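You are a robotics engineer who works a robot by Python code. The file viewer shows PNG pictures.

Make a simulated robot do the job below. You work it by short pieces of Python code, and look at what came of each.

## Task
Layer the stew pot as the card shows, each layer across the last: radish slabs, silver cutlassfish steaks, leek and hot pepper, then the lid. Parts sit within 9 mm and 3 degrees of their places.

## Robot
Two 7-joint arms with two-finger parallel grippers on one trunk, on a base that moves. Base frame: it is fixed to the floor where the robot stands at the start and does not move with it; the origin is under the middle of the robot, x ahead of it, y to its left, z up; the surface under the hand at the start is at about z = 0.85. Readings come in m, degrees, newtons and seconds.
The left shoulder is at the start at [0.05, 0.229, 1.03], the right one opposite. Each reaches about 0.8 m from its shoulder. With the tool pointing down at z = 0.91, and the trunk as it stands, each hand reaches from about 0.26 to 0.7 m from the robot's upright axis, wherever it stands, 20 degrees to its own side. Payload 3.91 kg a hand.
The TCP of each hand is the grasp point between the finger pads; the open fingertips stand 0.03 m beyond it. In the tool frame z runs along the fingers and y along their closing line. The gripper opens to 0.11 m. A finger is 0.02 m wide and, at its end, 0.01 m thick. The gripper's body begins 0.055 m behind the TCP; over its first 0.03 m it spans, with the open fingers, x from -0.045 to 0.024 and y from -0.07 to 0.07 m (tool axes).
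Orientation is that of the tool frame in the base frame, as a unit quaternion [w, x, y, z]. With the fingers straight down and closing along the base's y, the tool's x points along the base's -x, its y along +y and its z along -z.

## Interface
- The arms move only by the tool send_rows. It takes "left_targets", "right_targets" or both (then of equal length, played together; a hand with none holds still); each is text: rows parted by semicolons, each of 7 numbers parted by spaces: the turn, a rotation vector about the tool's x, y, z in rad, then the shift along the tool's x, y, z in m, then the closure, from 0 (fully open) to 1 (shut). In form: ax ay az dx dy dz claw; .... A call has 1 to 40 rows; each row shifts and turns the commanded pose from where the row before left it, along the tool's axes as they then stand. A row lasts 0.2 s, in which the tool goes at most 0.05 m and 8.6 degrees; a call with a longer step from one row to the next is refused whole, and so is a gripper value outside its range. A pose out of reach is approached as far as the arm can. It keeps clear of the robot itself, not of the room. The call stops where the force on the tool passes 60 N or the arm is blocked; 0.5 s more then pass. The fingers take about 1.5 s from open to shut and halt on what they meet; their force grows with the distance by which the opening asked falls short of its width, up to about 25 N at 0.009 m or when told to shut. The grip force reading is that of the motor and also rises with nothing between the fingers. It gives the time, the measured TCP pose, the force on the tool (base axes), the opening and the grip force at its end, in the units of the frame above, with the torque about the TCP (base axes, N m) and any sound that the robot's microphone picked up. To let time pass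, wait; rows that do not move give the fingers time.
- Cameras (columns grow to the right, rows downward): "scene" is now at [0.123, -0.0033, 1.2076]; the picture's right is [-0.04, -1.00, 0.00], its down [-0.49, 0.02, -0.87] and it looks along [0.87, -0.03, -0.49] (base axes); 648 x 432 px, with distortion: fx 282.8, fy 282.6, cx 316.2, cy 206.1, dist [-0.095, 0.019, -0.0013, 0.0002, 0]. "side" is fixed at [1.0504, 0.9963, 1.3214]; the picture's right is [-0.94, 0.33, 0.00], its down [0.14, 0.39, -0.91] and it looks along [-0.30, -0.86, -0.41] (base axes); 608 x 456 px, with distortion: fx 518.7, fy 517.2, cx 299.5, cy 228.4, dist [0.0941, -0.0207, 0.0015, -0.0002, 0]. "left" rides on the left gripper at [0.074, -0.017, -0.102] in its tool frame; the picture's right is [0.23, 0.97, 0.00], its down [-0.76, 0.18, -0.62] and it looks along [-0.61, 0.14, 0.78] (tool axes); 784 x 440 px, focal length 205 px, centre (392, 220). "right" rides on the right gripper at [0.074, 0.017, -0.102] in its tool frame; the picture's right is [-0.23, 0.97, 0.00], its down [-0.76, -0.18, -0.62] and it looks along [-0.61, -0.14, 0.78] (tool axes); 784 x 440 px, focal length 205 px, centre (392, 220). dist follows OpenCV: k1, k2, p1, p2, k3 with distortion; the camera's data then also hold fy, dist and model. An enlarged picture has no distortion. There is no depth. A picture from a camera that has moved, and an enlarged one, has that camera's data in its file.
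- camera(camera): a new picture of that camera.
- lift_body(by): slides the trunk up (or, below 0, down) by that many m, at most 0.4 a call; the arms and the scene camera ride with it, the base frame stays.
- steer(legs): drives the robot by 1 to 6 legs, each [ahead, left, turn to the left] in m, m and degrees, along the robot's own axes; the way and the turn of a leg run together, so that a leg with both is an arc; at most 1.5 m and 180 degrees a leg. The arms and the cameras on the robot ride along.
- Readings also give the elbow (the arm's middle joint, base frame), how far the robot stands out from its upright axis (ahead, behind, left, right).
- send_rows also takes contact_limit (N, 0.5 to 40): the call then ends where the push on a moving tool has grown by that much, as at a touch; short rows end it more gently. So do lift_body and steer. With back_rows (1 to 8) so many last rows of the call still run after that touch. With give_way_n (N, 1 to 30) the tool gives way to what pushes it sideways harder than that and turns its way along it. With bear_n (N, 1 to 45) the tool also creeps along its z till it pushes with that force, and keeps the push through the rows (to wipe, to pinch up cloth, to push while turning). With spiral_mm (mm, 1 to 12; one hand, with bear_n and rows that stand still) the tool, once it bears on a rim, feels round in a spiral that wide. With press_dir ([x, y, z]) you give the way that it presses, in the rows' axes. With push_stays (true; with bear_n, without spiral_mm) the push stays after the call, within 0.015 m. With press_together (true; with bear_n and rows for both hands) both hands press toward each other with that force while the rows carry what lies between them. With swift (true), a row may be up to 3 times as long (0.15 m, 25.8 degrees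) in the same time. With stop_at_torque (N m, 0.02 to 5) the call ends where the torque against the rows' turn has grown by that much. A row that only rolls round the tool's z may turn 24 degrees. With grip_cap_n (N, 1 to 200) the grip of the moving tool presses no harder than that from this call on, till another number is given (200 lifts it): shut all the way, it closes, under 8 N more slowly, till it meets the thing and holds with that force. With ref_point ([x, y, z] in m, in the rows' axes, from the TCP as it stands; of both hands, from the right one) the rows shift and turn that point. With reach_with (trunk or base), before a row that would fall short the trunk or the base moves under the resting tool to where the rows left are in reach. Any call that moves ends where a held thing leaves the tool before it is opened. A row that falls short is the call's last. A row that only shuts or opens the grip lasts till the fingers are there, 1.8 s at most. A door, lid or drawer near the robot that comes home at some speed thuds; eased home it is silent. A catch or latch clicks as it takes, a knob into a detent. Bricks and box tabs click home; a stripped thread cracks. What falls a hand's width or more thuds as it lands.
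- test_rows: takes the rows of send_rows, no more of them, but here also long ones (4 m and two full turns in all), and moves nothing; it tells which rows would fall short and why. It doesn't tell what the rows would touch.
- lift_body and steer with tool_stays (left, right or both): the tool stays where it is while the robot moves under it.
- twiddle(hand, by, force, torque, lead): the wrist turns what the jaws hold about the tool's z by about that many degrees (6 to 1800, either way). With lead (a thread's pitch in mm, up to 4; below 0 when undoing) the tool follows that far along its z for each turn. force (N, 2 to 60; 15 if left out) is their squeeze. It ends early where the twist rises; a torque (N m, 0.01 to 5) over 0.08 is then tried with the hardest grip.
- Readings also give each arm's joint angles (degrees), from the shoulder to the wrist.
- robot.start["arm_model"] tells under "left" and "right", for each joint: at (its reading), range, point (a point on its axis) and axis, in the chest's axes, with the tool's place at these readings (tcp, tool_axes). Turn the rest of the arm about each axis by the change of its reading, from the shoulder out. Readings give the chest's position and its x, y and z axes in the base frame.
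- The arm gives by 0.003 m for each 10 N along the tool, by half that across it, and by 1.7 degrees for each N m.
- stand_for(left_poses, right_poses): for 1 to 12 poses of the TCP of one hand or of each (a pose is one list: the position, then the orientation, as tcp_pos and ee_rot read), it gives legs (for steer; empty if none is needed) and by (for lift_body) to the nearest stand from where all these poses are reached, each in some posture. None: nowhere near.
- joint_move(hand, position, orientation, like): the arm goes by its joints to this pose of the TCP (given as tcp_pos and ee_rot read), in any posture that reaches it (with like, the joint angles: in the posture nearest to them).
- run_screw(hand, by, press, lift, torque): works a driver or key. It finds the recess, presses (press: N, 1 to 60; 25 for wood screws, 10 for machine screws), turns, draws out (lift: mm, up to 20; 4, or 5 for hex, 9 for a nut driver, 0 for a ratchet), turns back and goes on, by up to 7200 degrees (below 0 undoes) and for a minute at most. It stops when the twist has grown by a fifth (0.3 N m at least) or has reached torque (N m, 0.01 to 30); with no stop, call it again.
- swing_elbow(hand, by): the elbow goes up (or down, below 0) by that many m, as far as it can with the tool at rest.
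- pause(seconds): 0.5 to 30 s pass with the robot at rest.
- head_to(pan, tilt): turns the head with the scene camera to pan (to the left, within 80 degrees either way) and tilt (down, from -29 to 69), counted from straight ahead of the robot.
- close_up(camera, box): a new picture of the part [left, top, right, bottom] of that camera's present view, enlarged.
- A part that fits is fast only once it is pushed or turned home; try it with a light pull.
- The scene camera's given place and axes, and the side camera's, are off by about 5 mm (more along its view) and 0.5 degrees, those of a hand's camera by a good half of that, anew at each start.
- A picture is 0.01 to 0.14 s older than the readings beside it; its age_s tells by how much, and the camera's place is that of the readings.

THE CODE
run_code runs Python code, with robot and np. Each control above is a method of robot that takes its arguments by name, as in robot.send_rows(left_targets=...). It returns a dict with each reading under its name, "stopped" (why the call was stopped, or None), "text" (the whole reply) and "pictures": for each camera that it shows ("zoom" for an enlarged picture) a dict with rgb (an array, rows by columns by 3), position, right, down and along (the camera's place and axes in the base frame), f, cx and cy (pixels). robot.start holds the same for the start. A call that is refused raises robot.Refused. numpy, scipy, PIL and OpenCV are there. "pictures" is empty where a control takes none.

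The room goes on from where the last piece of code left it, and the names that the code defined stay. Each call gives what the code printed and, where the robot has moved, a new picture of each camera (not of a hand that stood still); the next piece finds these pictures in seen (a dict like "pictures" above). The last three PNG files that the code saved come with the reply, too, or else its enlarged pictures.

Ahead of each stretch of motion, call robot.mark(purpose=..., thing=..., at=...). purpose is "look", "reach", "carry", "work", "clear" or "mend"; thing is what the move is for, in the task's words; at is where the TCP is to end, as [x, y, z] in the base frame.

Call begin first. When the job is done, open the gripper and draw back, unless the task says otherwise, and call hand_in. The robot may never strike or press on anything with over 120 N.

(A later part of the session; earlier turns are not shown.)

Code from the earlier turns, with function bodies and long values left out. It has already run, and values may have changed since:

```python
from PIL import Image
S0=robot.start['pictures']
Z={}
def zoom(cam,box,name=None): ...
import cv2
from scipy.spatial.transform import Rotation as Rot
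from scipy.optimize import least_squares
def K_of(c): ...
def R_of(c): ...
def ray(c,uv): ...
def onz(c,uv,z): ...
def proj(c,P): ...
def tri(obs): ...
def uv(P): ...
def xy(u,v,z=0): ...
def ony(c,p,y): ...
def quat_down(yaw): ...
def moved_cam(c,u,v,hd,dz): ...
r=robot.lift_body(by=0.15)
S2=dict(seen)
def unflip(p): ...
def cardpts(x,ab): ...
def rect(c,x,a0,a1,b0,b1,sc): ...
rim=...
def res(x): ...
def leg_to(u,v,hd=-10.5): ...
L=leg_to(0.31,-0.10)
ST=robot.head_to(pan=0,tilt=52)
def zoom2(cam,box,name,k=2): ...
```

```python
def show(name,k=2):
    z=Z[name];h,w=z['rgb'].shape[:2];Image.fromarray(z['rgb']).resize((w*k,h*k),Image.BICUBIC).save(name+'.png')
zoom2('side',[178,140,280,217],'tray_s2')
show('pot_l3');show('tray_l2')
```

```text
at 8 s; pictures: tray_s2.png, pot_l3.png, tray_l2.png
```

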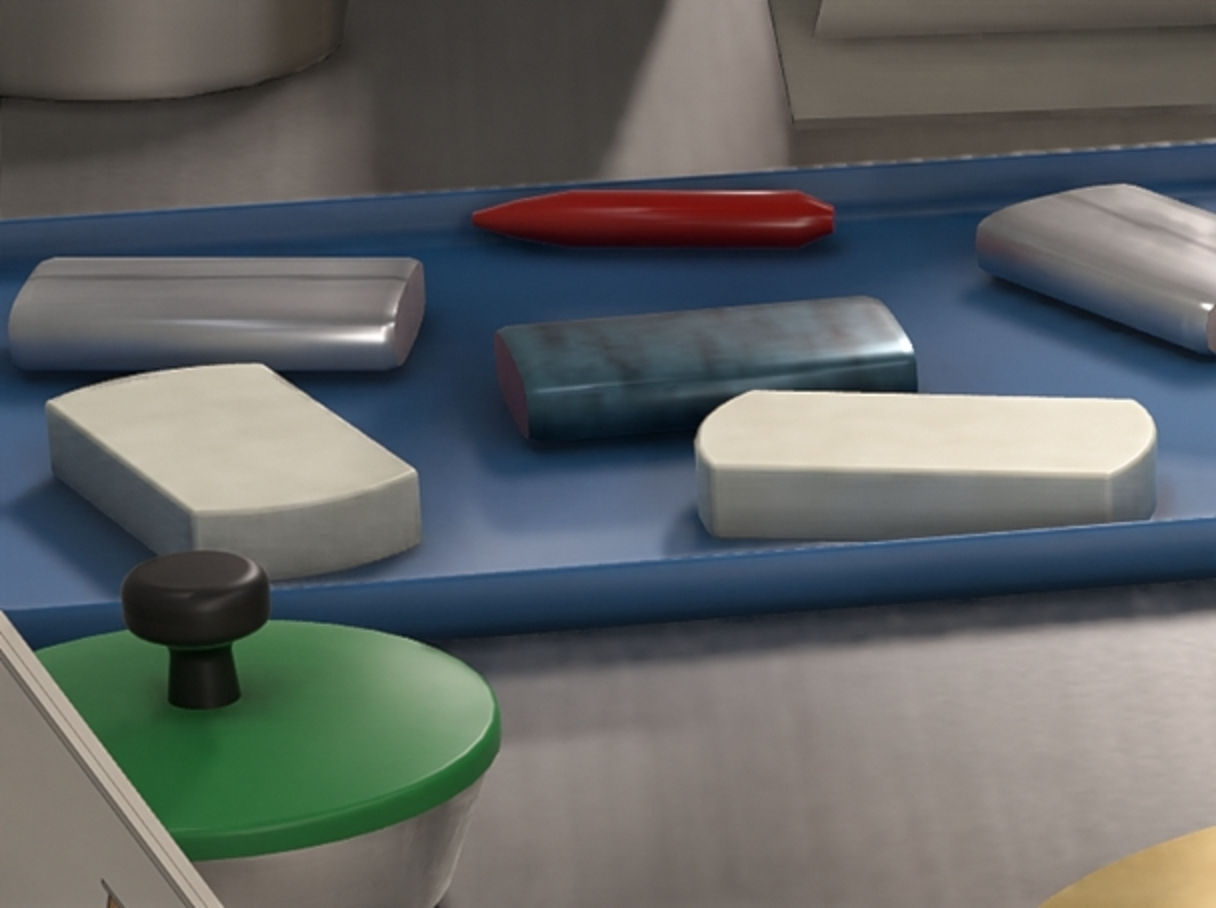

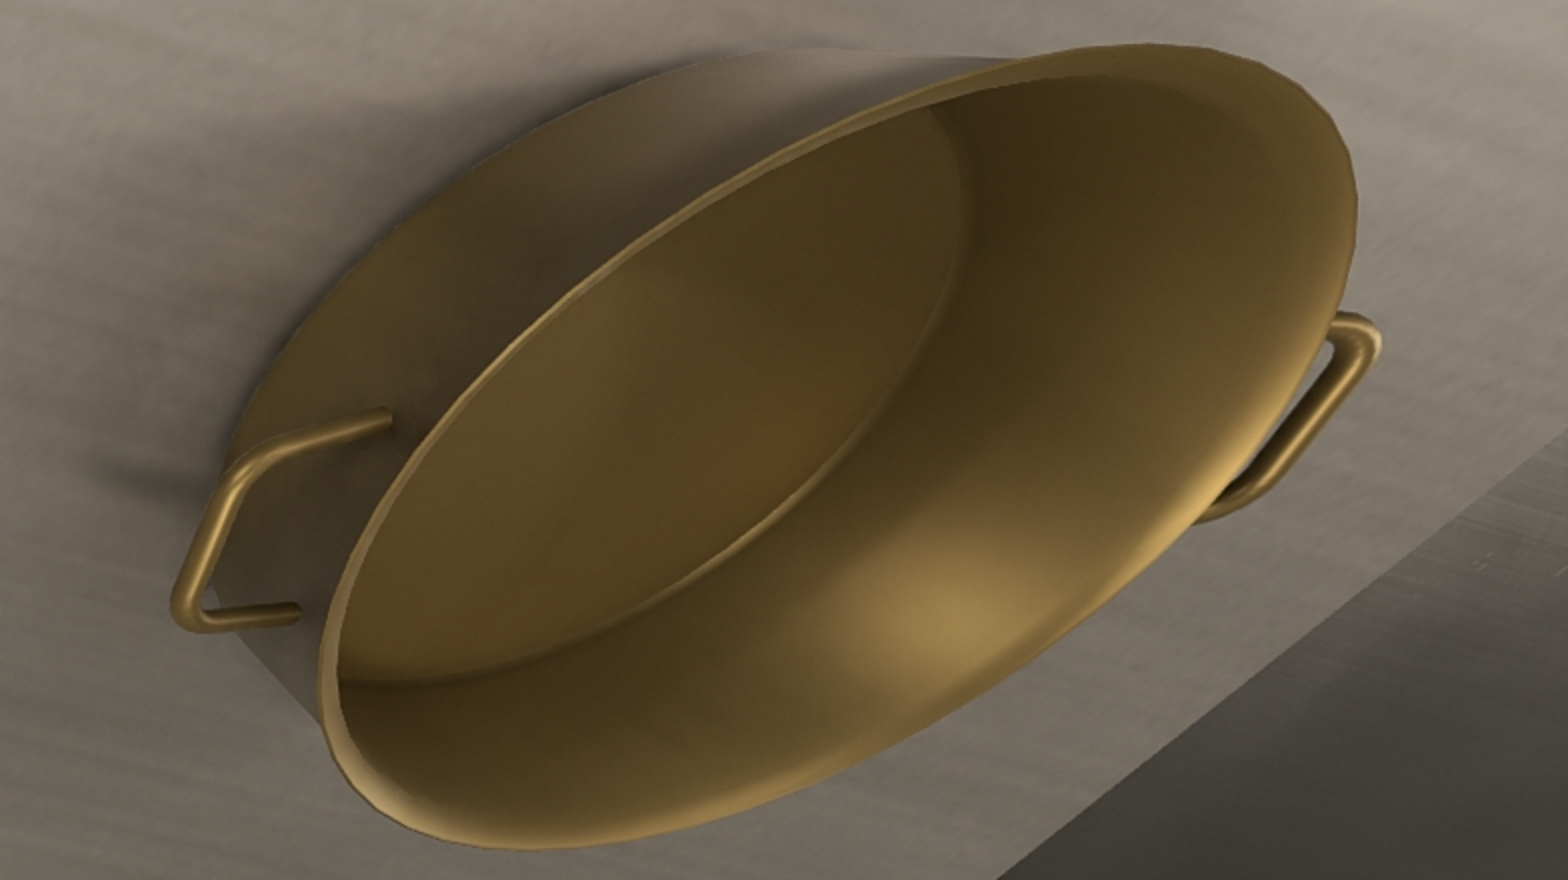

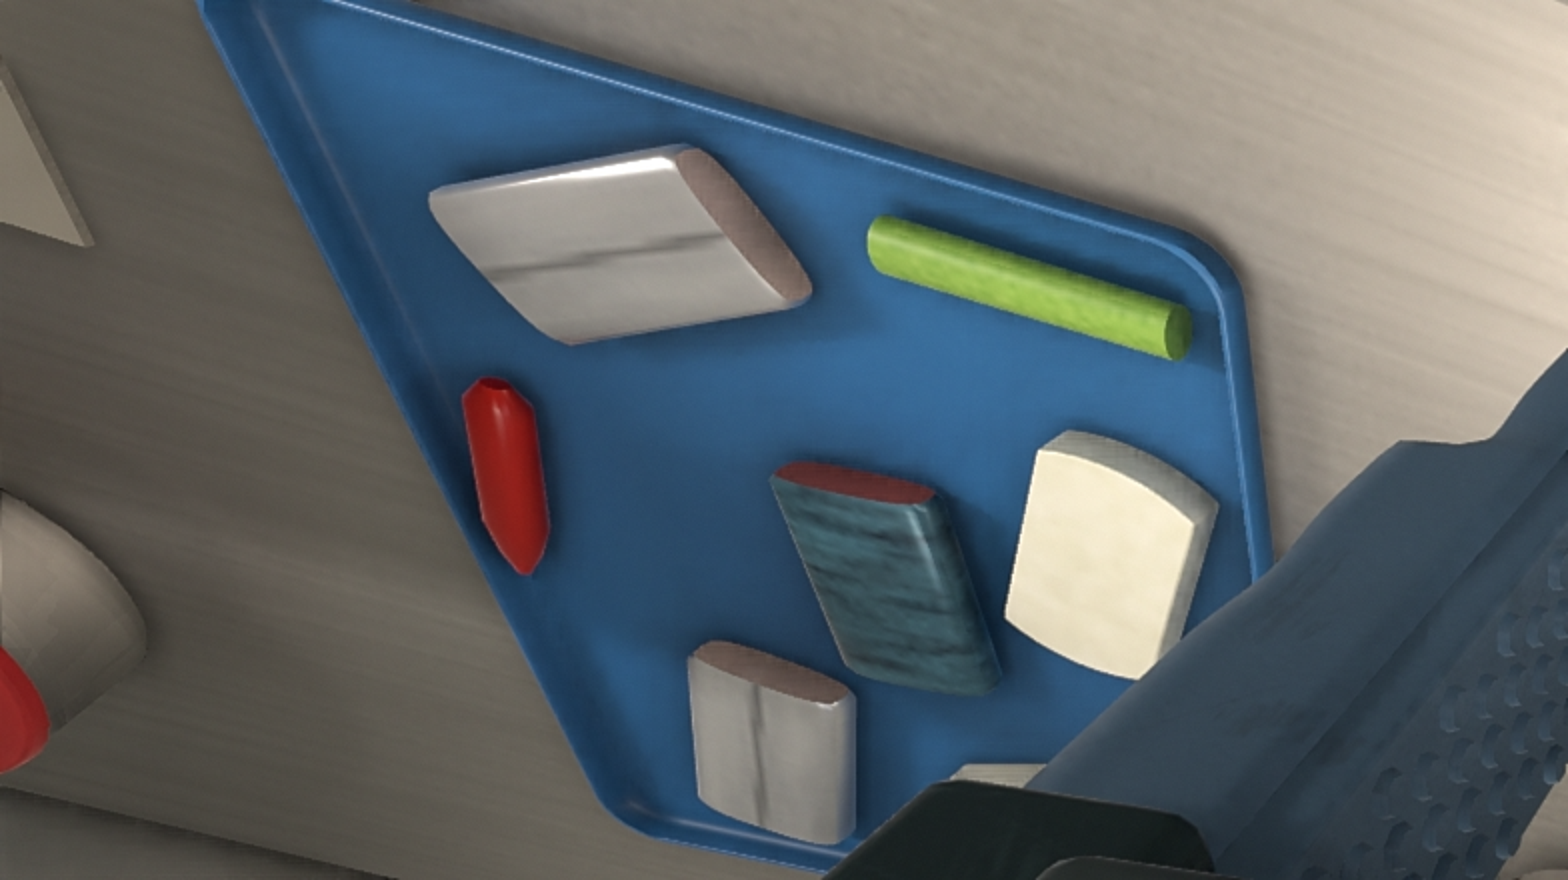

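```python
CAM={};OBS=[];RIM={}
def h2(p,k=2): return (np.array(p,float)+0.5)/k-0.5
def add(view,cam,k=2,rim=None,**pts):
    CAM[view]=cam
    for n,p in pts.items():OBS.append((view,n,h2(p,k)))
    if rim is not None:RIM[view]=h2(rim,k)
add('tray3','scene',A_nl=(232,541),A_nr=(383,569),A_fr=(416,376),A_fl=(277,351),B_fl=(231,151),B_nl=(288,231),B_nr=(476,167),B_fr=(418,96),st=(1194,462),ptip=(843,272),B_nlb=(287,259))
add('tray_r3','right',A_nl=(1006,261),A_nr=(880,260),A_fr=(845,489),A_fl=(954,492),B_nl=(940,621),B_nr=(787,716),B_fr=(832,780),st=(279,555),ptip=(525,675),B_nlb=(931,613))
add('tray_l3','left',A_nl=(1036,403),A_nr=(911,338),A_fr=(879,542),A_fl=(992,594),B_nl=(977,712),B_nr=(824,745),B_fl=(1013,806),st=(192,297),ptip=(521,579),B_nlb=(988,704))
add('tray_l2','left',A_nl=(1195,523),A_nr=(1038,450),A_fr=(1005,617),A_fl=(1160,679),st=(85,245),ptip=(528,571))
add('tray_s2','side',A_nl=(1109,474),A_nr=(1134,400),A_fr=(752,391),A_fl=(713,465),B_fl=(195,513),B_nl=(417,470),B_nr=(262,364),B_fr=(47,403),st=(793,120),ptip=(473,217),B_nlb=(420,543))
add('tray2','scene',1,A_nl=(158,291),A_nr=(247,271),A_fr=(235,188),A_fl=(155,202),B_fl=(99,127),B_nl=(141,151),B_nr=(239,95),B_fr=(197,76),st=(612,112))
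add('tray1','scene',1,A_nl=(129,268),A_nr=(223,254),A_fl=(131,198),A_fr=(214,189),st=(598,134))
add('tray0','scene',1,A_nl=(105,229),A_nr=(185,239),A_fl=(118,172),A_fr=(188,183),st=(611,250))
add('pot_s','side',1,rim=rim['pot_s']);add('pot0','scene',1,rim=rim['pot0']);add('pot_r2','right',1,rim=rim['pot_r2'])
add('pot_l3','left',rim=[(318,685),(345,565),(430,430),(600,267),(800,140),(1020,60),(1150,43),(1260,63),(1330,115),(1357,195),(1335,312),(1200,520),(1000,680),(800,789),(550,850),(420,831),(345,773)])
MOUNT={k:np.zeros(6) for k in('scene','side','left','right')};VERR={};PTS={};POT=np.array([0.792,0.435,0.922,0.108])
def corr(c,e):
    R=R_of(c);R2=R@Rot.from_rotvec(e[3:]).as_matrix();d=dict(c);d['position']=c['position']+R@e[:3];d['right'],d['down'],d['along']=R2.T;return d
def cc(view): return corr(Z[view],MOUNT[CAM[view]]+VERR.get(view,0))
def bundle(verbose=True):
    global POT
    names=sorted({n for _,n,_ in OBS});views=sorted(CAM);cams=list(MOUNT)
    for n in names:
        if n not in PTS:PTS[n]=tri([(cc(v),p) for v,m,p in OBS if m==n])[0]
    x0=np.concatenate([MOUNT[c] for c in cams]+[VERR.get(v,np.zeros(6)) for v in views]+[PTS[n] for n in names]+[POT])
    def unpack(x):
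        M={c:x[6*i:6*i+6] for i,c in enumerate(cams)};o=24
        E={v:x[o+6*i:o+6*i+6] for i,v in enumerate(views)};o+=6*len(views)
        P={n:x[o+3*i:o+3*i+3] for i,n in enumerate(names)};return M,E,P,x[-4:]
    def res(x,rep=False):
        M,E,P,pot=unpack(x);out=[]
        for c in cams:
            s=1 if c in('scene','side') else 0.55
            out.append(M[c]/(s*np.array([.004,.004,.007,.007,.007,.007])))
        for v in views:
            s=0.05 if CAM[v]=='side' else 1
            out.append(E[v]/(s*np.array([.001]*3+[.0015]*3)));c=corr(Z[v],M[CAM[v]]+E[v]);rr=[]
            o=[(n,p) for w,n,p in OBS if w==v]
            if o: rr.append((proj(c,[P[n] for n,_ in o])-np.array([p for _,p in o])).ravel()/1.0)
            if v in RIM: rr.append((np.linalg.norm(onz(c,RIM[v],pot[2])[:,:2]-pot[:2],axis=1)-pot[3])/0.0008)
            out+=rr
            if rep and rr:print(v,np.sqrt(np.mean(np.concatenate(rr)**2)).round(2),E[v])
        return np.concatenate(out)
    s=least_squares(res,x0,x_scale=0.001);M,E,P,POT=unpack(s.x);MOUNT.update(M);VERR.update(E);PTS.update(P)
    sd=np.sqrt(np.diag(np.linalg.inv(s.jac.T@s.jac)));Ms,_,Ps,ps=unpack(sd)
    if verbose:
        res(s.x,True)
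        for c in cams:print(c,M[c],Ms[c])
        for n in names:print(n,P[n],Ps[n])
    print('pot',POT,ps)
bundle()
def slab(P):
    P=np.array(P);d=P[2]+P[3]-P[0]-P[1];w=P[0]+P[3]-P[1]-P[2]
    return P.mean(0),round(float(np.degrees(np.arctan2(d[1],d[0]))),2),round(np.linalg.norm(d)/2,4),round(np.linalg.norm(w)/2,4)
print(slab([PTS['A_'+k] for k in('nl','nr','fr','fl')]),slab([PTS['B_'+k] for k in('fl','nl','nr','fr')]))
```

```text
pot0 1.72 [ 0.0004  0.0001 -0.0002  0.0008  0.0016 -0.002 ]
pot_l3 0.52 [-0.0001  0.0004  0.0002 -0.0005 -0.0007  0.0002]
pot_r2 0.73 [ 0.0005  0.     -0.0002  0.0004 -0.0001 -0.0006]
pot_s 0.57 [ 0.  0.  0. -0.  0. -0.]
tray0 1.31 [-0.0002  0.0004 -0.0001 -0.0011 -0.0006 -0.    ]
tray1 0.73 [-0.0002 -0.0004 -0.0001  0.0003 -0.0002  0.0008]
tray2 0.56 [-0.0005 -0.0007  0.0003  0.001  -0.0007  0.0009]
tray3 0.57 [ 0.0001  0.0004  0.     -0.0007 -0.0001  0.0006]
tray_l2 1.2 [-0.0005 -0.0005 -0.     -0.     -0.0007  0.0008]
tray_l3 0.65 [ 0.0006  0.0002  0.      0.      0.0006 -0.0002]
tray_r3 0.62 [-0.0004 -0.      0.0001 -0.     -0.0004 -0.0004]
tray_s2 0.53 [ 0.  0. -0.  0. -0.  0.]
scene [-0.0056 -0.0021 -0.0051  0.0047 -0.0036  0.0041] [0.0018 0.0019 0.0018 0.0019 0.0023 0.0017]
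side [0.003  0.004  0.0034 0.0022 0.0047 0.0002] [0.0027 0.0027 0.0041 0.0018 0.002  0.0024]
left [-0.      0.0002  0.0029 -0.003  -0.0055  0.0049] [0.0015 0.0016 0.0019 0.0023 0.0018 0.0017]
right [ 0.0004 -0.     -0.0011  0.0023 -0.0036 -0.0069] [0.0016 0.0017 0.0021 0.0023 0.0022 0.0021]
A_fl [ 0.7649 -0.2761  0.872 ] [0.0018 0.0017 0.0021]
A_fr [ 0.7438 -0.3251  0.872 ] [0.0018 0.0017 0.0021]
A_nl [ 0.6831 -0.2415  0.8713] [0.0017 0.0016 0.0021]
A_nr [ 0.6625 -0.2907  0.8717] [0.0017 0.0017 0.0021]
B_fl [ 0.8784 -0.2826  0.8718] [0.002  0.0018 0.0021]
B_fr [ 0.898  -0.37    0.8717] [0.0021 0.0019 0.0022]
B_nl [ 0.8271 -0.294   0.8722] [0.0019 0.0018 0.0021]
B_nlb [ 0.8277 -0.2945  0.855 ] [0.0019 0.0018 0.0021]
B_nr [ 0.8474 -0.3813  0.8726] [0.002  0.0019 0.0022]
ptip [ 0.7715 -0.5124  0.863 ] [0.002  0.0021 0.0023]
st [ 0.6643 -0.6057  0.8541] [0.0019 0.0024 0.0024]
pot [0.7895 0.4388 0.9245 0.107 ] [0.0019 0.0023 0.0019 0.0003]
(array([ 0.7136, -0.2834,  0.8718]), -22.93, np.float64(0.0886), np.float64(0.0534)) (array([ 0.8627, -0.332 ,  0.8721]), -77.12, np.float64(0.0896), np.float64(0.0522))
at 8 s; pictures: none, as the robot has not moved
```

```python
zoom2('right',[240,130,560,310],'fing_r')
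zoom2('left',[225,130,545,310],'fing_l')
zoom2('scene',[425,0,595,113],'fing_s')
```

```text
at 8 s; pictures: fing_r.png, fing_l.png, fing_s.png
```

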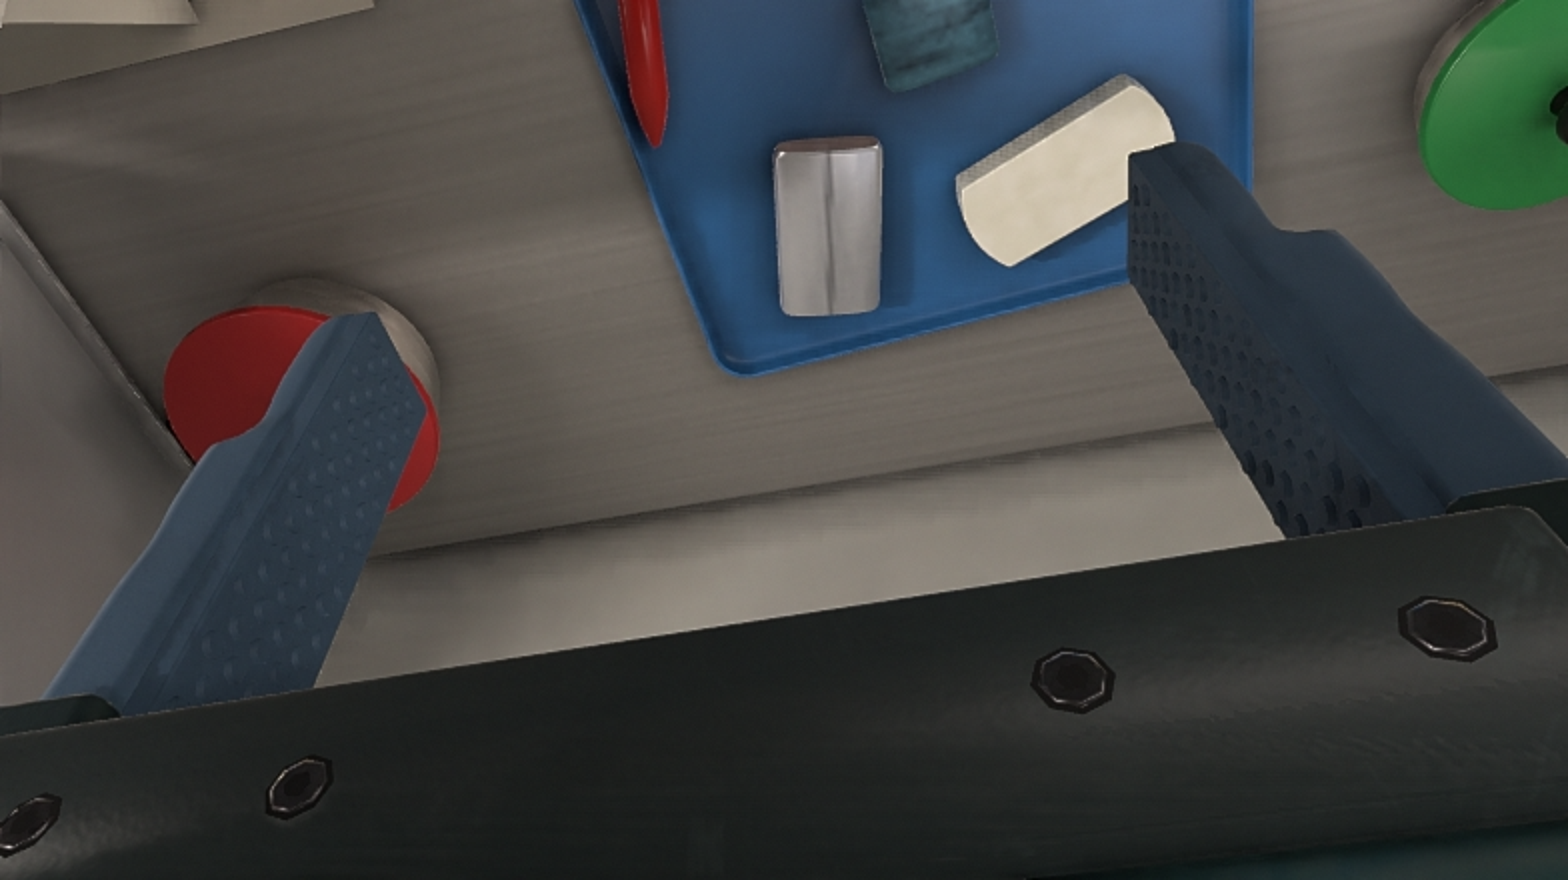

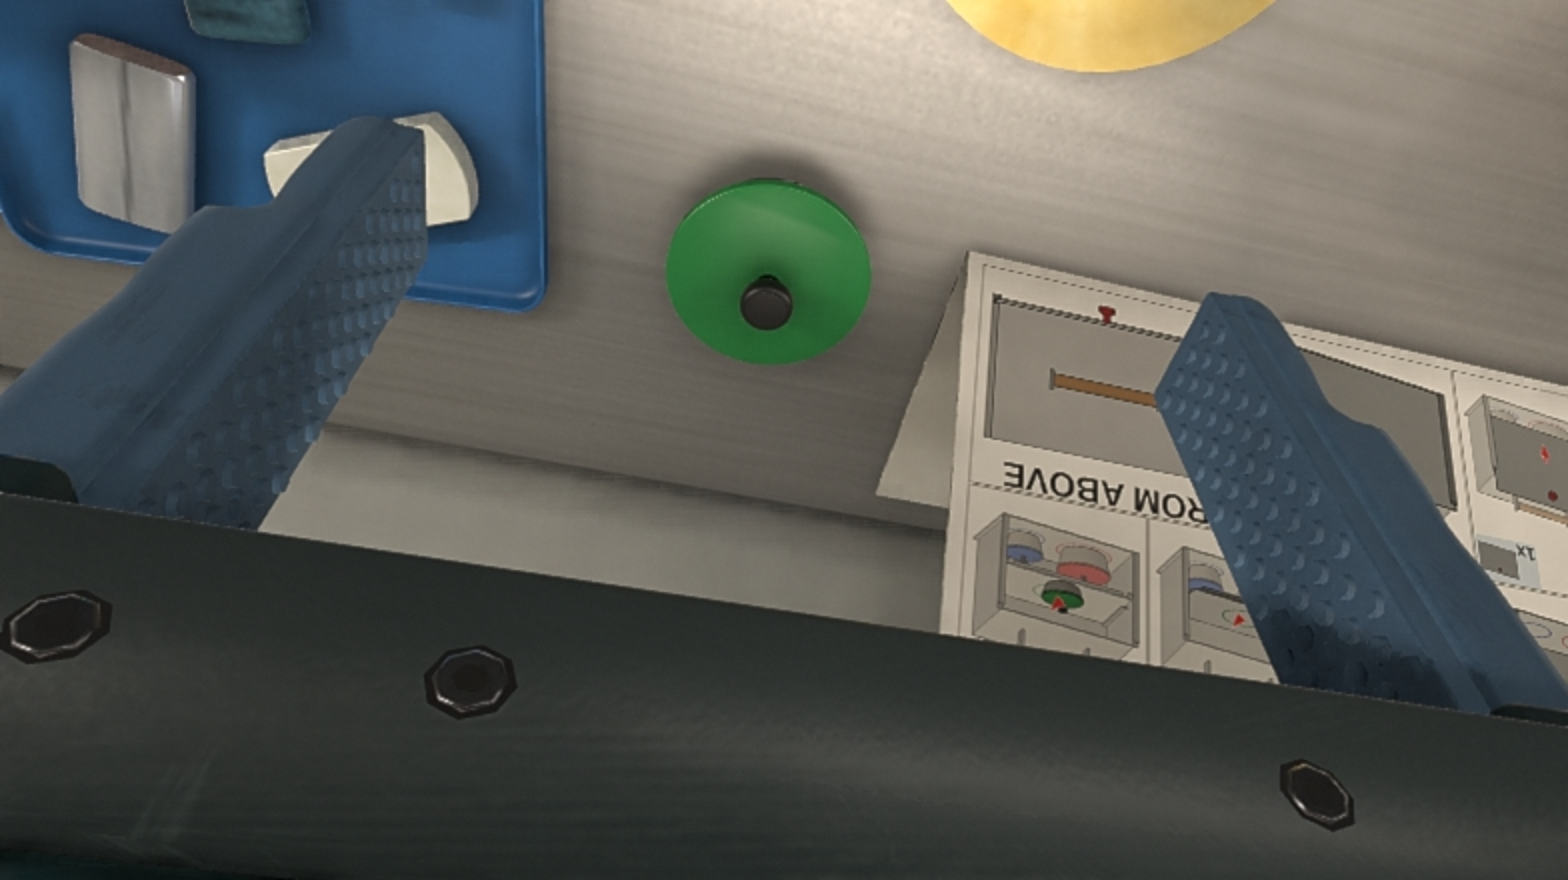

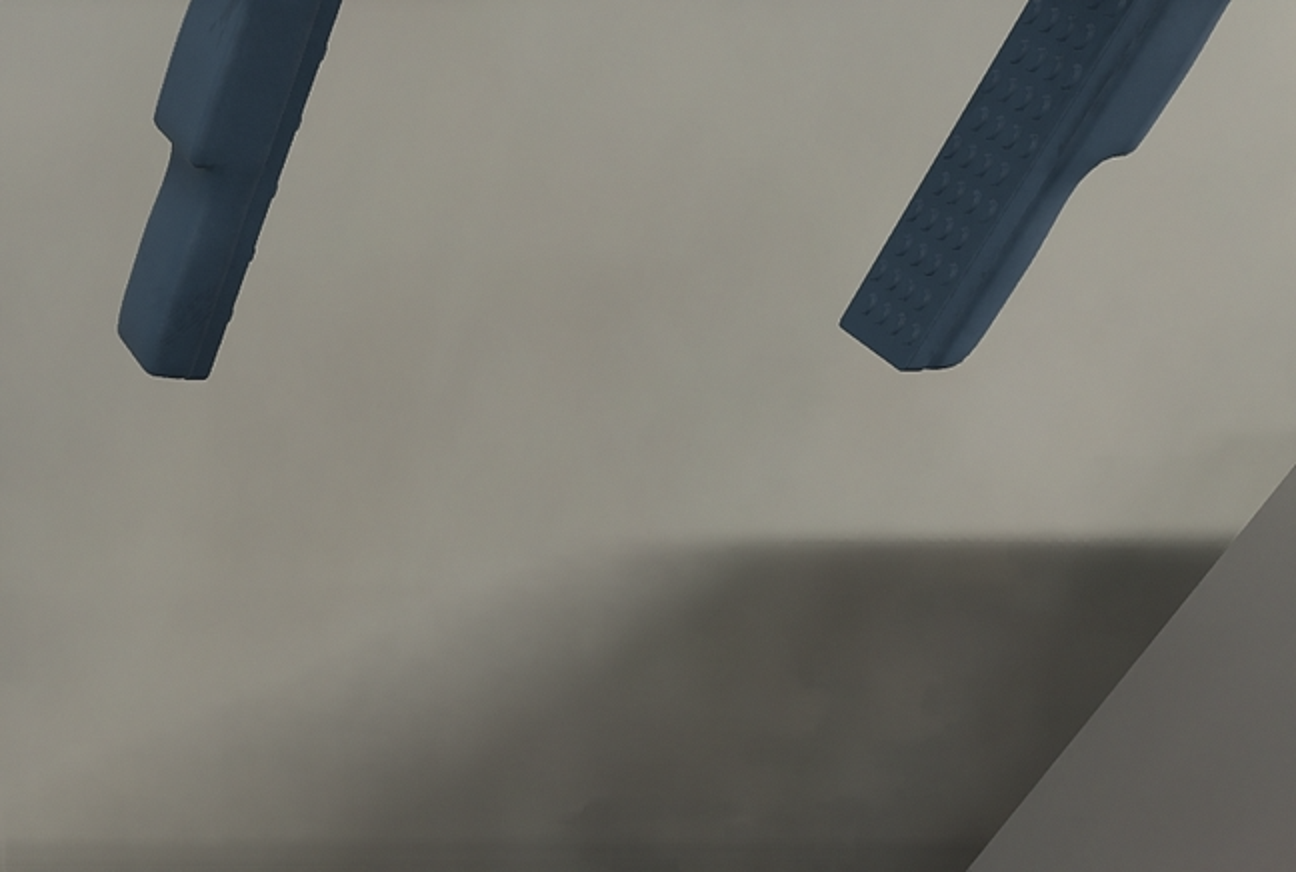

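```python
def Rq(q): return Rot.from_quat([q[1],q[2],q[3],q[0]])
def pose(h,st=None):
    st=st or ST;return np.array(st[h+'_tcp_pos'],float),Rq(st[h+'_ee_rot'])
FT={'right':h2([(1129,153),(1128,281),(376,311),(427,410)]),'left':h2([(1210,291),(1155,394),(423,130),(427,256)])}
FP=np.array([(0.01,0.055,0.03),(-0.01,0.055,0.03),(0.01,-0.055,0.03),(-0.01,-0.055,0.03)])
def intool(c,p,R):
    d=dict(c);d['position']=R.inv().apply(c['position']-p)
    for k in('right','down','along'):d[k]=R.inv().apply(c[k])
    return d
for h,n in(('right','fing_r'),('left','fing_l')):
    p,R=pose(h);c=intool(Z[n],p,R);print(h,c['position'],c['along'],c['right'])
    c0=intool(S0[h],*pose(h,robot.start));print(h,c0['position'],c0['along'],c0['right'])
    print(onz(c,FT[h],0.03));print(onz(corr(c,MOUNT[h]),FT[h],0.03))
p,R=pose('right');c=intool(corr(Z['fing_s'],MOUNT['scene']),p,R);print(onz(c,h2([(208,379),(901,371),(839,324)]),0.03))
print(ST['text'])
```

```text
right [ 0.0744  0.018  -0.1032] [-0.6082 -0.1427  0.7808] [-0.2273  0.9739  0.0008]
right [ 0.0715  0.0179 -0.103 ] [-0.6059 -0.1414  0.7829] [-0.2282  0.9737 -0.0009]
[[ 0.0082  0.0568  0.03  ]
 [-0.0124  0.0568  0.03  ]
 [ 0.0085 -0.0559  0.03  ]
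 [-0.011  -0.0563  0.03  ]]
[[ 0.0093  0.0569  0.03  ]
 [-0.0114  0.0569  0.03  ]
 [ 0.0088 -0.0566  0.03  ]
 [-0.0108 -0.0569  0.03  ]]
left [ 0.0725 -0.0185 -0.1024] [-0.6071  0.1425  0.7817] [ 0.2276  0.9738 -0.0008]
left [ 0.0731 -0.0177 -0.1019] [-0.6061  0.1431  0.7825] [ 0.2287  0.9735 -0.0009]
[[ 0.0112  0.0566  0.03  ]
 [-0.0084  0.0568  0.03  ]
 [ 0.0099 -0.0587  0.03  ]
 [-0.0096 -0.0583  0.03  ]]
[[ 0.0092  0.0554  0.03  ]
 [-0.0102  0.0555  0.03  ]
 [ 0.0087 -0.0582  0.03  ]
 [-0.0105 -0.058   0.03  ]]
[[ 0.0023  0.0509  0.03  ]
 [ 0.0003 -0.0651  0.03  ]
 [-0.0198 -0.0655  0.03  ]]
t: 7.6
left_tcp_pos: [0.6981, -0.1009, 1.2665]
left_ee_rot: [0.0, 0.087, 0.996, -0.001]
left_contact_force: [0.3, -0.6, -0.4]
left_torque: [0.0, 0.01, -0.01]
left_finger_gap: 0.11
left_grasp_force: 0.1
left_joint angles: [119.3, 30.1, -77.3, 90.7, -61.7, 115.3, -110.0]
left_elbow: [0.6352, 0.1579, 1.3218]
right_tcp_pos: [0.6825, -0.4246, 1.2341]
right_ee_rot: [0.0, 0.087, 0.996, 0.001]
right_contact_force: [-0.1, 0.3, -0.2]
right_torque: [0.05, 0.0, 0.0]
right_finger_gap: 0.11
right_grasp_force: 0.0
right_joint angles: [115.4, 39.8, -80.2, 89.9, -68.6, 115.2, -123.3]
right_elbow: [0.4842, -0.6076, 1.2897]
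trunk travel left (down, up): [-0.4, 0.103]
robot x, y, heading: [0.2835, -0.151, -10.0]
stands out: [0.485, 0.295, 0.435, 0.48]
chest position: [0.2847, -0.1539, 1.179]
chest axes: [[0.9849, -0.1733, 0.0], [0.1733, 0.9849, 0.0], [0.0, 0.0, 1.0]]
head pan, tilt: [0.0, 52.0]
at 8 s; pictures: none, as the robot has not moved
```

```python
for h in('left','right'): print(h,S0[h]['position'],S2[h]['position'],S0[h]['along'],S2[h]['along'],S0[h]['right'],S2[h]['right'])
def Rdown(yaw): return Rot.from_euler('z',yaw,degrees=True)*Rot.from_quat([0,1,0,0])
def yaw_of(R):
    y=R.apply([0,1,0]);return float(np.degrees(np.arctan2(-y[0],y[1])))
def claw(gap): return float(np.clip(1-gap/0.11,0,1))
CL={'left':0.,'right':0.}
def curve(pts,r=0.05):
    pts=[np.array(p,float) for p in pts];out=[pts[0]]
    for i in range(1,len(pts)-1):
        a,b,c=pts[i-1:i+2];la,lc=np.linalg.norm(a-b),np.linalg.norm(c-b)
        p0=b+(a-b)/la*min(r,la/2);p2=b+(c-b)/lc*min(r,lc/2)
        out+=[(1-t)**2*p0+2*t*(1-t)*b+t*t*p2 for t in np.linspace(0,1,15)]
    out=np.array(out+[pts[-1]]);s=np.r_[0,np.cumsum(np.linalg.norm(np.diff(out,axis=0),axis=1)+1e-9)]
    return out,s
def ease(t): return 0.5-0.5*np.cos(np.pi*np.clip(t,0,1))
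def plan(h,pts,yaw=None,cl=None,n=None,turn=(0,1),step=0.045,r=0.05,start=None,wait=0):
    p0,R0=start or pose(h);R1=R0 if yaw is None else (Rdown(yaw) if np.isscalar(yaw) else yaw)
    P,s=curve([p0]+list(pts),r);rv=(R1*R0.inv()).as_rotvec()
    if n is None:n=int(max(2,np.ceil(s[-1]*1.571/step),np.ceil(np.degrees(np.linalg.norm(rv))*1.571/8.2/(turn[1]-turn[0]))))
    out=[(p0,R0,CL[h])]*(1+wait)
    for i in range(1,n+1):
        t=i/n;d=ease(t)*s[-1]
        out.append((np.array([np.interp(d,s,P[:,k]) for k in range(3)]),Rot.from_rotvec(rv*ease((t-turn[0])/(turn[1]-turn[0])))*R0,CL[h] if cl is None else cl))
    return out
def rows_of(tr,n=None):
    tr=tr+[tr[-1]]*((n or 0)+1-len(tr));rows=[]
    for (p,R,_),(q,S,c) in zip(tr,tr[1:]):
        rows.append(' '.join('%.5f'%v for v in np.r_[(R.inv()*S).as_rotvec(),R.inv().apply(q-p),c]))
    return '; '.join(rows)
def brief(r):
    print('t',r['t'],'stopped',r['stopped'],'chest',r['chest position'])
    for h in('left','right'):print(h,r[h+'_tcp_pos'],'yaw %.1f'%yaw_of(Rq(r[h+'_ee_rot'])),'z',Rq(r[h+'_ee_rot']).apply([0,0,1])[:2],'F',r[h+'_contact_force'],'gap',r[h+'_finger_gap'],r[h+'_grasp_force'],'\n   q',r[h+'_joint angles'],'elb',r[h+'_elbow'])
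    known=('t:','left_','right_','trunk','robot x','stands','chest','head pan')
    for l in r['text'].split('\n'):
        if not l.startswith(known):print('>>',l)
def go(left=None,right=None,test=False,quiet=False,**kw):
    global ST
    T={h:t for h,t in(('left',left),('right',right)) if t};n=max(len(t) for t in T.values())-1
    a={h+'_targets':rows_of(t,n) for h,t in T.items()}
    if test: print(n,robot.test_rows(**a)['text']);return
    ST=robot.send_rows(**a,**kw)
    for h,t in T.items():CL[h]=t[-1][2]
    if not quiet or ST['stopped']:brief(ST)
    return ST
tl=plan('left',[(0.7136,-0.2834,0.99),(0.7136,-0.2834,0.925)],-22.9,claw(0.078))
tr_=plan('right',[(0.82,-0.42,1.15)],-60,claw(0.078),n=len(tl)-1)
go(tl,tr_,test=True)
go(right=plan('right',[(0.8627,-0.332,0.99),(0.8627,-0.332,0.885)],-77),test=True)
```

```text
left [0.3253 0.1048 1.2181] [0.3253 0.1052 1.3677] [ 0.6061  0.1431 -0.7825] [ 0.6069  0.1425 -0.7819] [-0.2287  0.9735  0.0009] [-0.2289  0.9735 -0.0003]
right [ 0.3646 -0.1799  1.187 ] [ 0.3638 -0.1808  1.3365] [ 0.6075 -0.1414 -0.7817] [ 0.6074 -0.1418 -0.7817] [0.2282 0.9737 0.0014] [0.2281 0.9737 0.0007]
14 every row is in reach
15 every row is in reach
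at 8 s; pictures: scene, side
```

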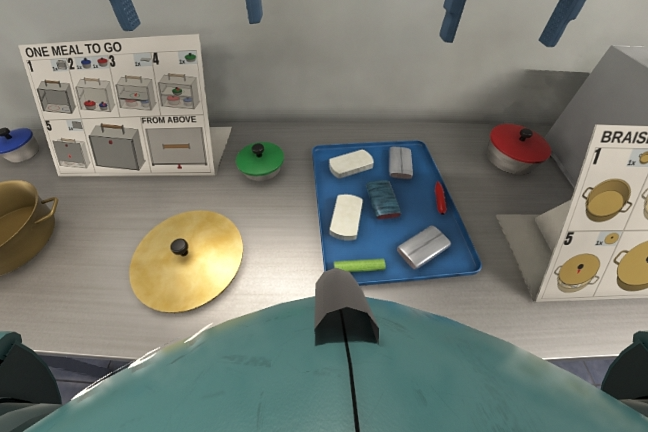

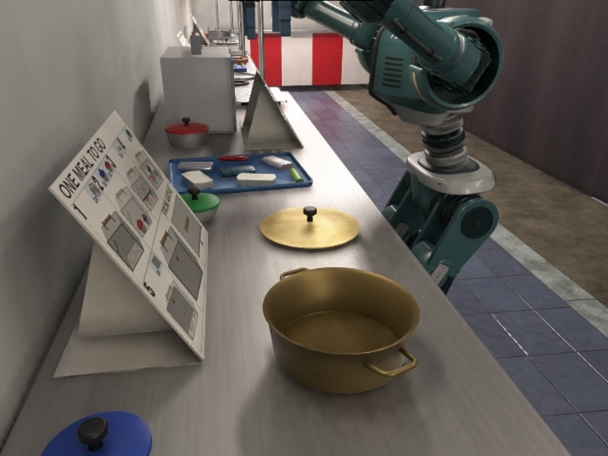

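```python
def ortho(c,ctr,half,z,sc=3000,yaw=0):
    # picture up = direction yaw, picture right = to the right of it
    a=np.radians(yaw);f=np.array([np.cos(a),np.sin(a),0]);rt=np.array([np.sin(a),-np.cos(a),0]);n=int(2*half*sc)
    g=(np.arange(n)-n/2)/sc;A,B=np.meshgrid(g,g);o=np.array([ctr[0],ctr[1],z])
    P=o+A.reshape(-1,1)*rt-B.reshape(-1,1)*f;q=(P-c['position'])@R_of(c)
    mx=(q[:,0]/q[:,2]*c['f']+c['cx']).reshape(n,n).astype(np.float32);my=(q[:,1]/q[:,2]*c['f']+c['cy']).reshape(n,n).astype(np.float32)
    im=cv2.remap(c['rgb'],mx,my,cv2.INTER_CUBIC)
    topx=lambda P:np.stack([(np.array(P)-o)@rt*sc+n/2,-(np.array(P)-o)@f*sc+n/2],-1)
    return im,topx
def box(ctr,yaw,x0,x1,y0,y1,z=0):
    a=np.radians(yaw);f=np.array([np.cos(a),np.sin(a),0]);l=np.array([-np.sin(a),np.cos(a),0])
    return np.array([np.array([ctr[0],ctr[1],z])+f*x+l*y for x,y in[(x0,y0),(x1,y0),(x1,y1),(x0,y1)]])
def poly(im,p,col=(255,0,255),closed=True): cv2.polylines(im,[(np.array(p)*16).round().astype(np.int32)],closed,col,1,cv2.LINE_AA,4)
c3,cr,cl_=cc('tray3'),cc('tray_r3'),cc('tray_l3')
print('f1',slab(onz(cr,h2([(697,237),(612,118),(465,317),(547,410)]),0.863)),slab(onz(cl_,h2([(729,211),(625,38),(434,149),(548,305)]),0.863)))
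print('f2',slab(onz(cr,h2([(722,673),(626,677),(632,823),(720,820)]),0.863)))
for n,c,p,z in[('leek',cr,[(998,28),(759,108)],0.864),('leek',cl_,[(1027,177),(790,124)],0.864),('pep',cr,[(505,499),(525,676)],0.863),('pep',cl_,[(489,371),(521,580)],0.863),('pep',c3,[(872,453),(843,272)],0.863)]:
    P=onz(c,h2(p),z);print(n,P.mean(0),np.linalg.norm(P[0]-P[1]),np.degrees(np.arctan2(*(P[1]-P[0])[1::-1])))
im,tp=ortho(c3,(0.75,-0.39),0.21,0.865,2400)
for ctr,yaw,g in[((0.7136,-0.2834),-22.9,0.074),((0.8627,-0.332),-77.1,0.074),((0.728,-0.497),-18.5,0.034),((0.603,-0.28),82.5,0.036)]:
    for s in(1,-1):poly(im,tp(box(ctr,yaw,-.01,.01,s*g/2,s*(g/2+.01))))
Image.fromarray(im).save('o.png')
```

```text
f1 (array([ 0.6177, -0.4118,  0.863 ]), -68.55, np.float64(0.0923), np.float64(0.0513)) (array([ 0.6172, -0.4128,  0.863 ]), -68.41, np.float64(0.0951), np.float64(0.0528))
f2 (array([ 0.8489, -0.4505,  0.863 ]), -19.25, np.float64(0.0964), np.float64(0.055))
leek [ 0.6038 -0.2785  0.864 ] 0.0911875543915506 -98.88148117808223
leek [ 0.6021 -0.2798  0.864 ] 0.09023364056788612 -97.07726742839233
pep [ 0.728 -0.497  0.863] 0.09194825620300728 -19.868668113401608
pep [ 0.7282 -0.4982  0.863 ] 0.09283434807049426 -18.177876626737117
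pep [ 0.7282 -0.4983  0.863 ] 0.09259907203037188 -18.83721570460982
at 8 s; pictures: o.png
```

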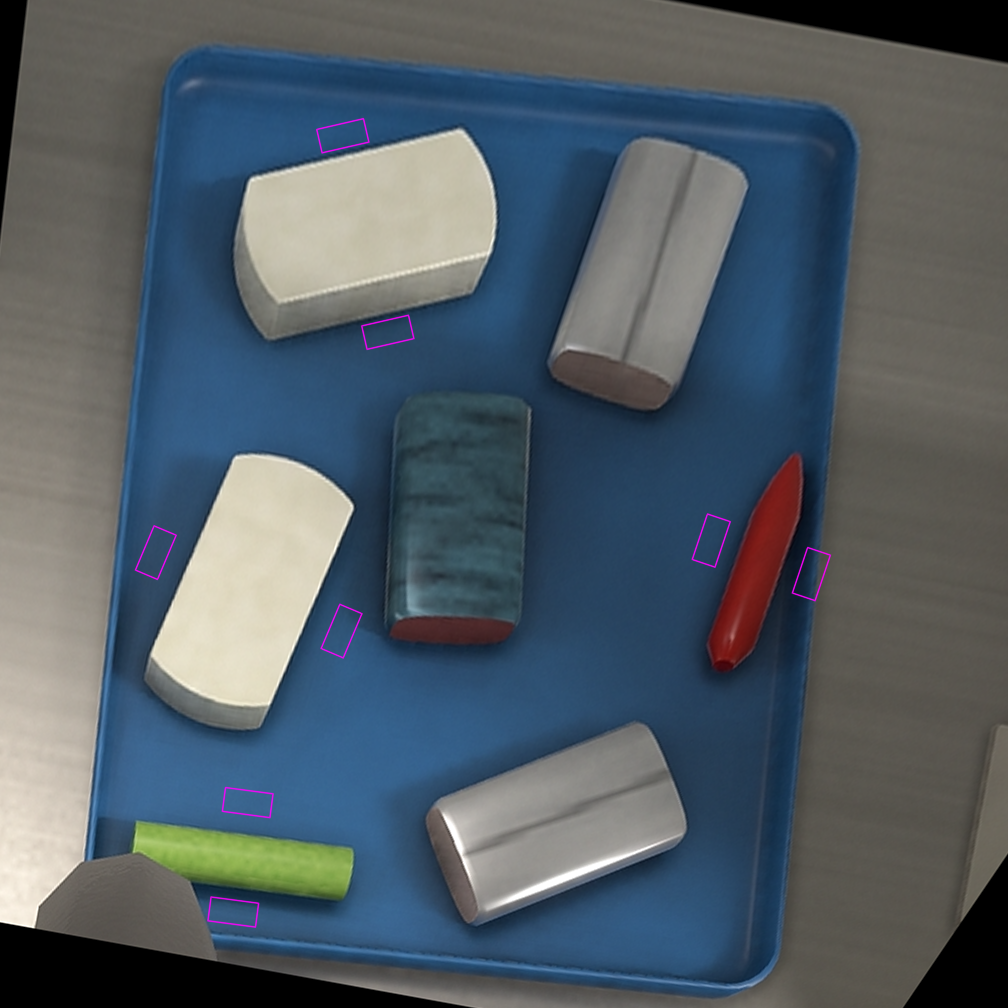

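```python
robot.mark(purpose='reach',thing='radish slab',at=[0.7136,-0.2834,0.885])
tl=plan('left',[(0.7136,-0.2834,0.99),(0.7136,-0.2834,0.925)],-22.9,claw(0.067))
tr_=plan('right',[(0.80,-0.43,1.17)],-50,claw(0.072),n=len(tl)-1)
go(tl,tr_)
zoom2('left',[260,90,540,247],'A_pre')
```

```text
t 10.7 stopped None chest [0.2846, -0.154, 1.1787]
left [0.7141, -0.2837, 0.9249] yaw -22.6 z [-0.0008  0.0063] F [-0.4, 0.5, 0.1] gap 0.0662 0.1 
   q [92.8, 2.5, -105.7, 80.5, -84.5, 75.3, -115.8] elb [0.6791, 0.0047, 1.1889]
right [0.8001, -0.4289, 1.1709] yaw -49.8 z [-0.0008 -0.0018] F [-0.6, -0.1, -0.7] gap 0.072 0.1 
   q [114.8, 26.0, -99.8, 63.9, -70.6, 101.1, -102.3] elb [0.5336, -0.5485, 1.2989]
>> left joints allow a turn about the tool's z of: [50.0, -290.0]
>> right joints allow a turn about the tool's z of: [290.0, -70.0]
at 11 s; pictures: scene, right, left, side, A_pre.png
```

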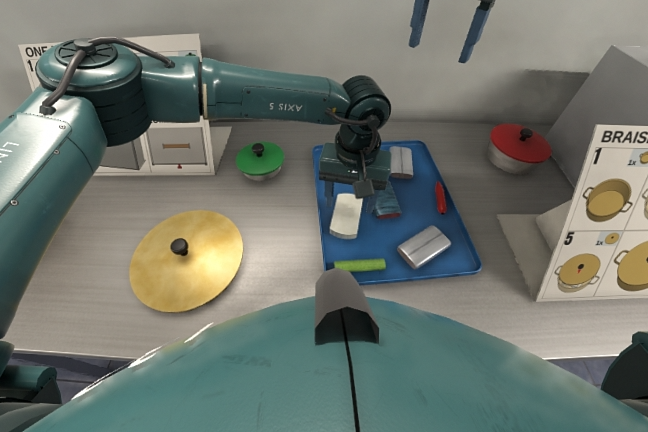

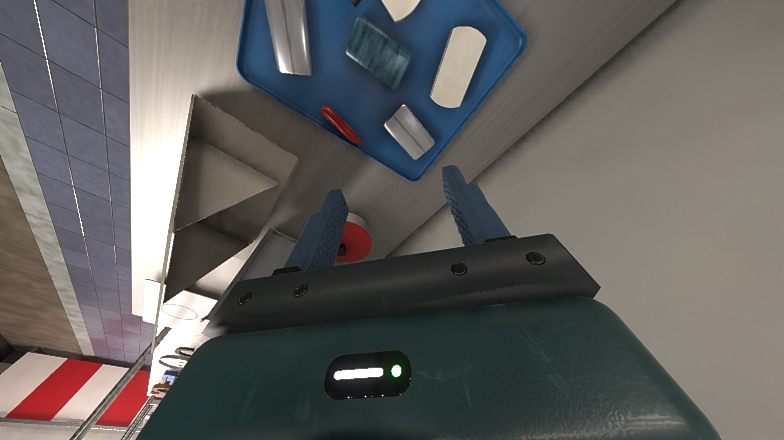

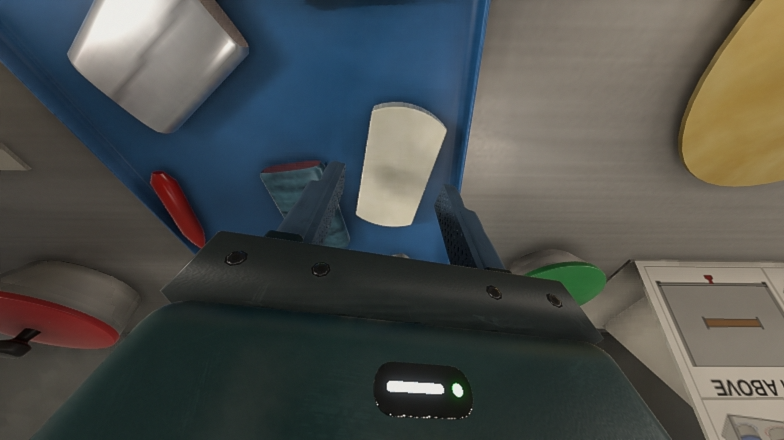

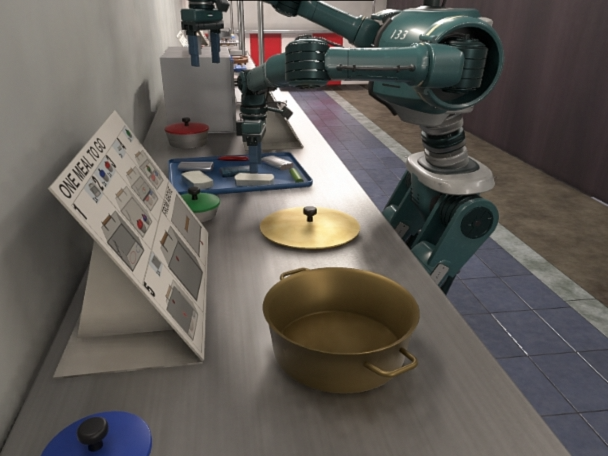

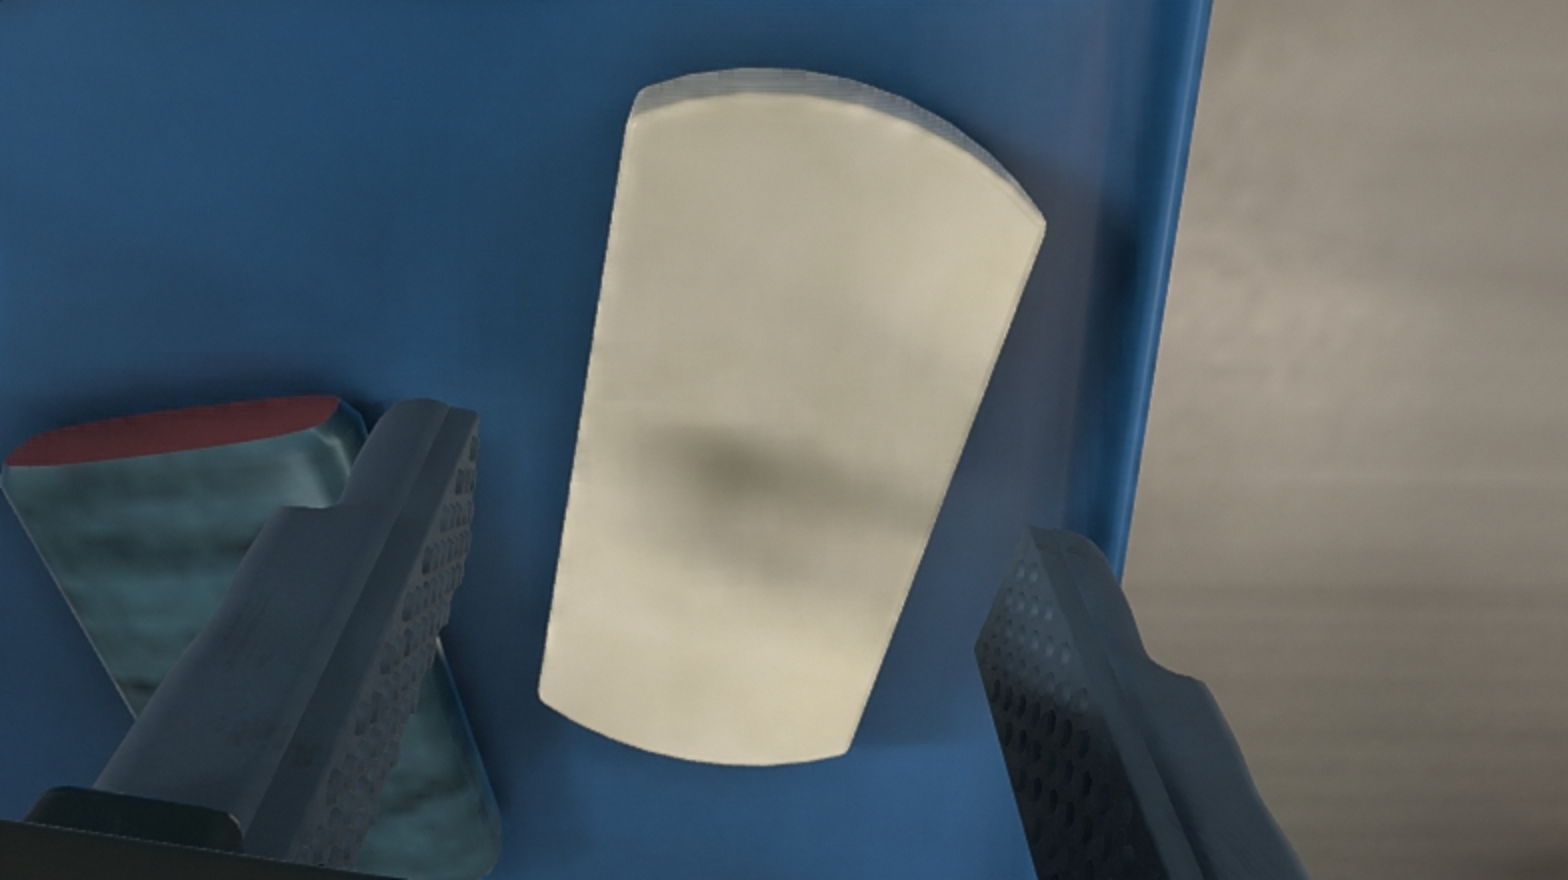

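```python
pA=[(1044,226),(627,125),(538,699),(848,754)]
add('A_pre','left',**dict(zip(['A_nl','A_nr','A_fr','A_fl'],pA)))
print(slab(onz(cc('A_pre'),h2(pA),0.872)))
p,R=pose('left');c=intool(corr(Z['A_pre'],MOUNT['left']),p,R);print(intool(Z['A_pre'],p,R)['position'])
for zz in(0.03,0.027):print(onz(c,h2([(1030,527),(974,651),(479,411)]),zz))
zoom2('side',[205,125,307,202],'A_side')
zoom2('right',[280,0,560,157],'B_r4')
```

```text
(array([ 0.7199, -0.283 ,  0.872 ]), -22.82, np.float64(0.0885), np.float64(0.0533))
[ 0.073  -0.0171 -0.1013]
[[ 0.0097  0.0343  0.03  ]
 [-0.0099  0.034   0.03  ]
 [ 0.0097 -0.0348  0.03  ]]
[[ 0.0111  0.0331  0.027 ]
 [-0.0081  0.0328  0.027 ]
 [ 0.0112 -0.0344  0.027 ]]
at 11 s; pictures: A_side.png, B_r4.png
```

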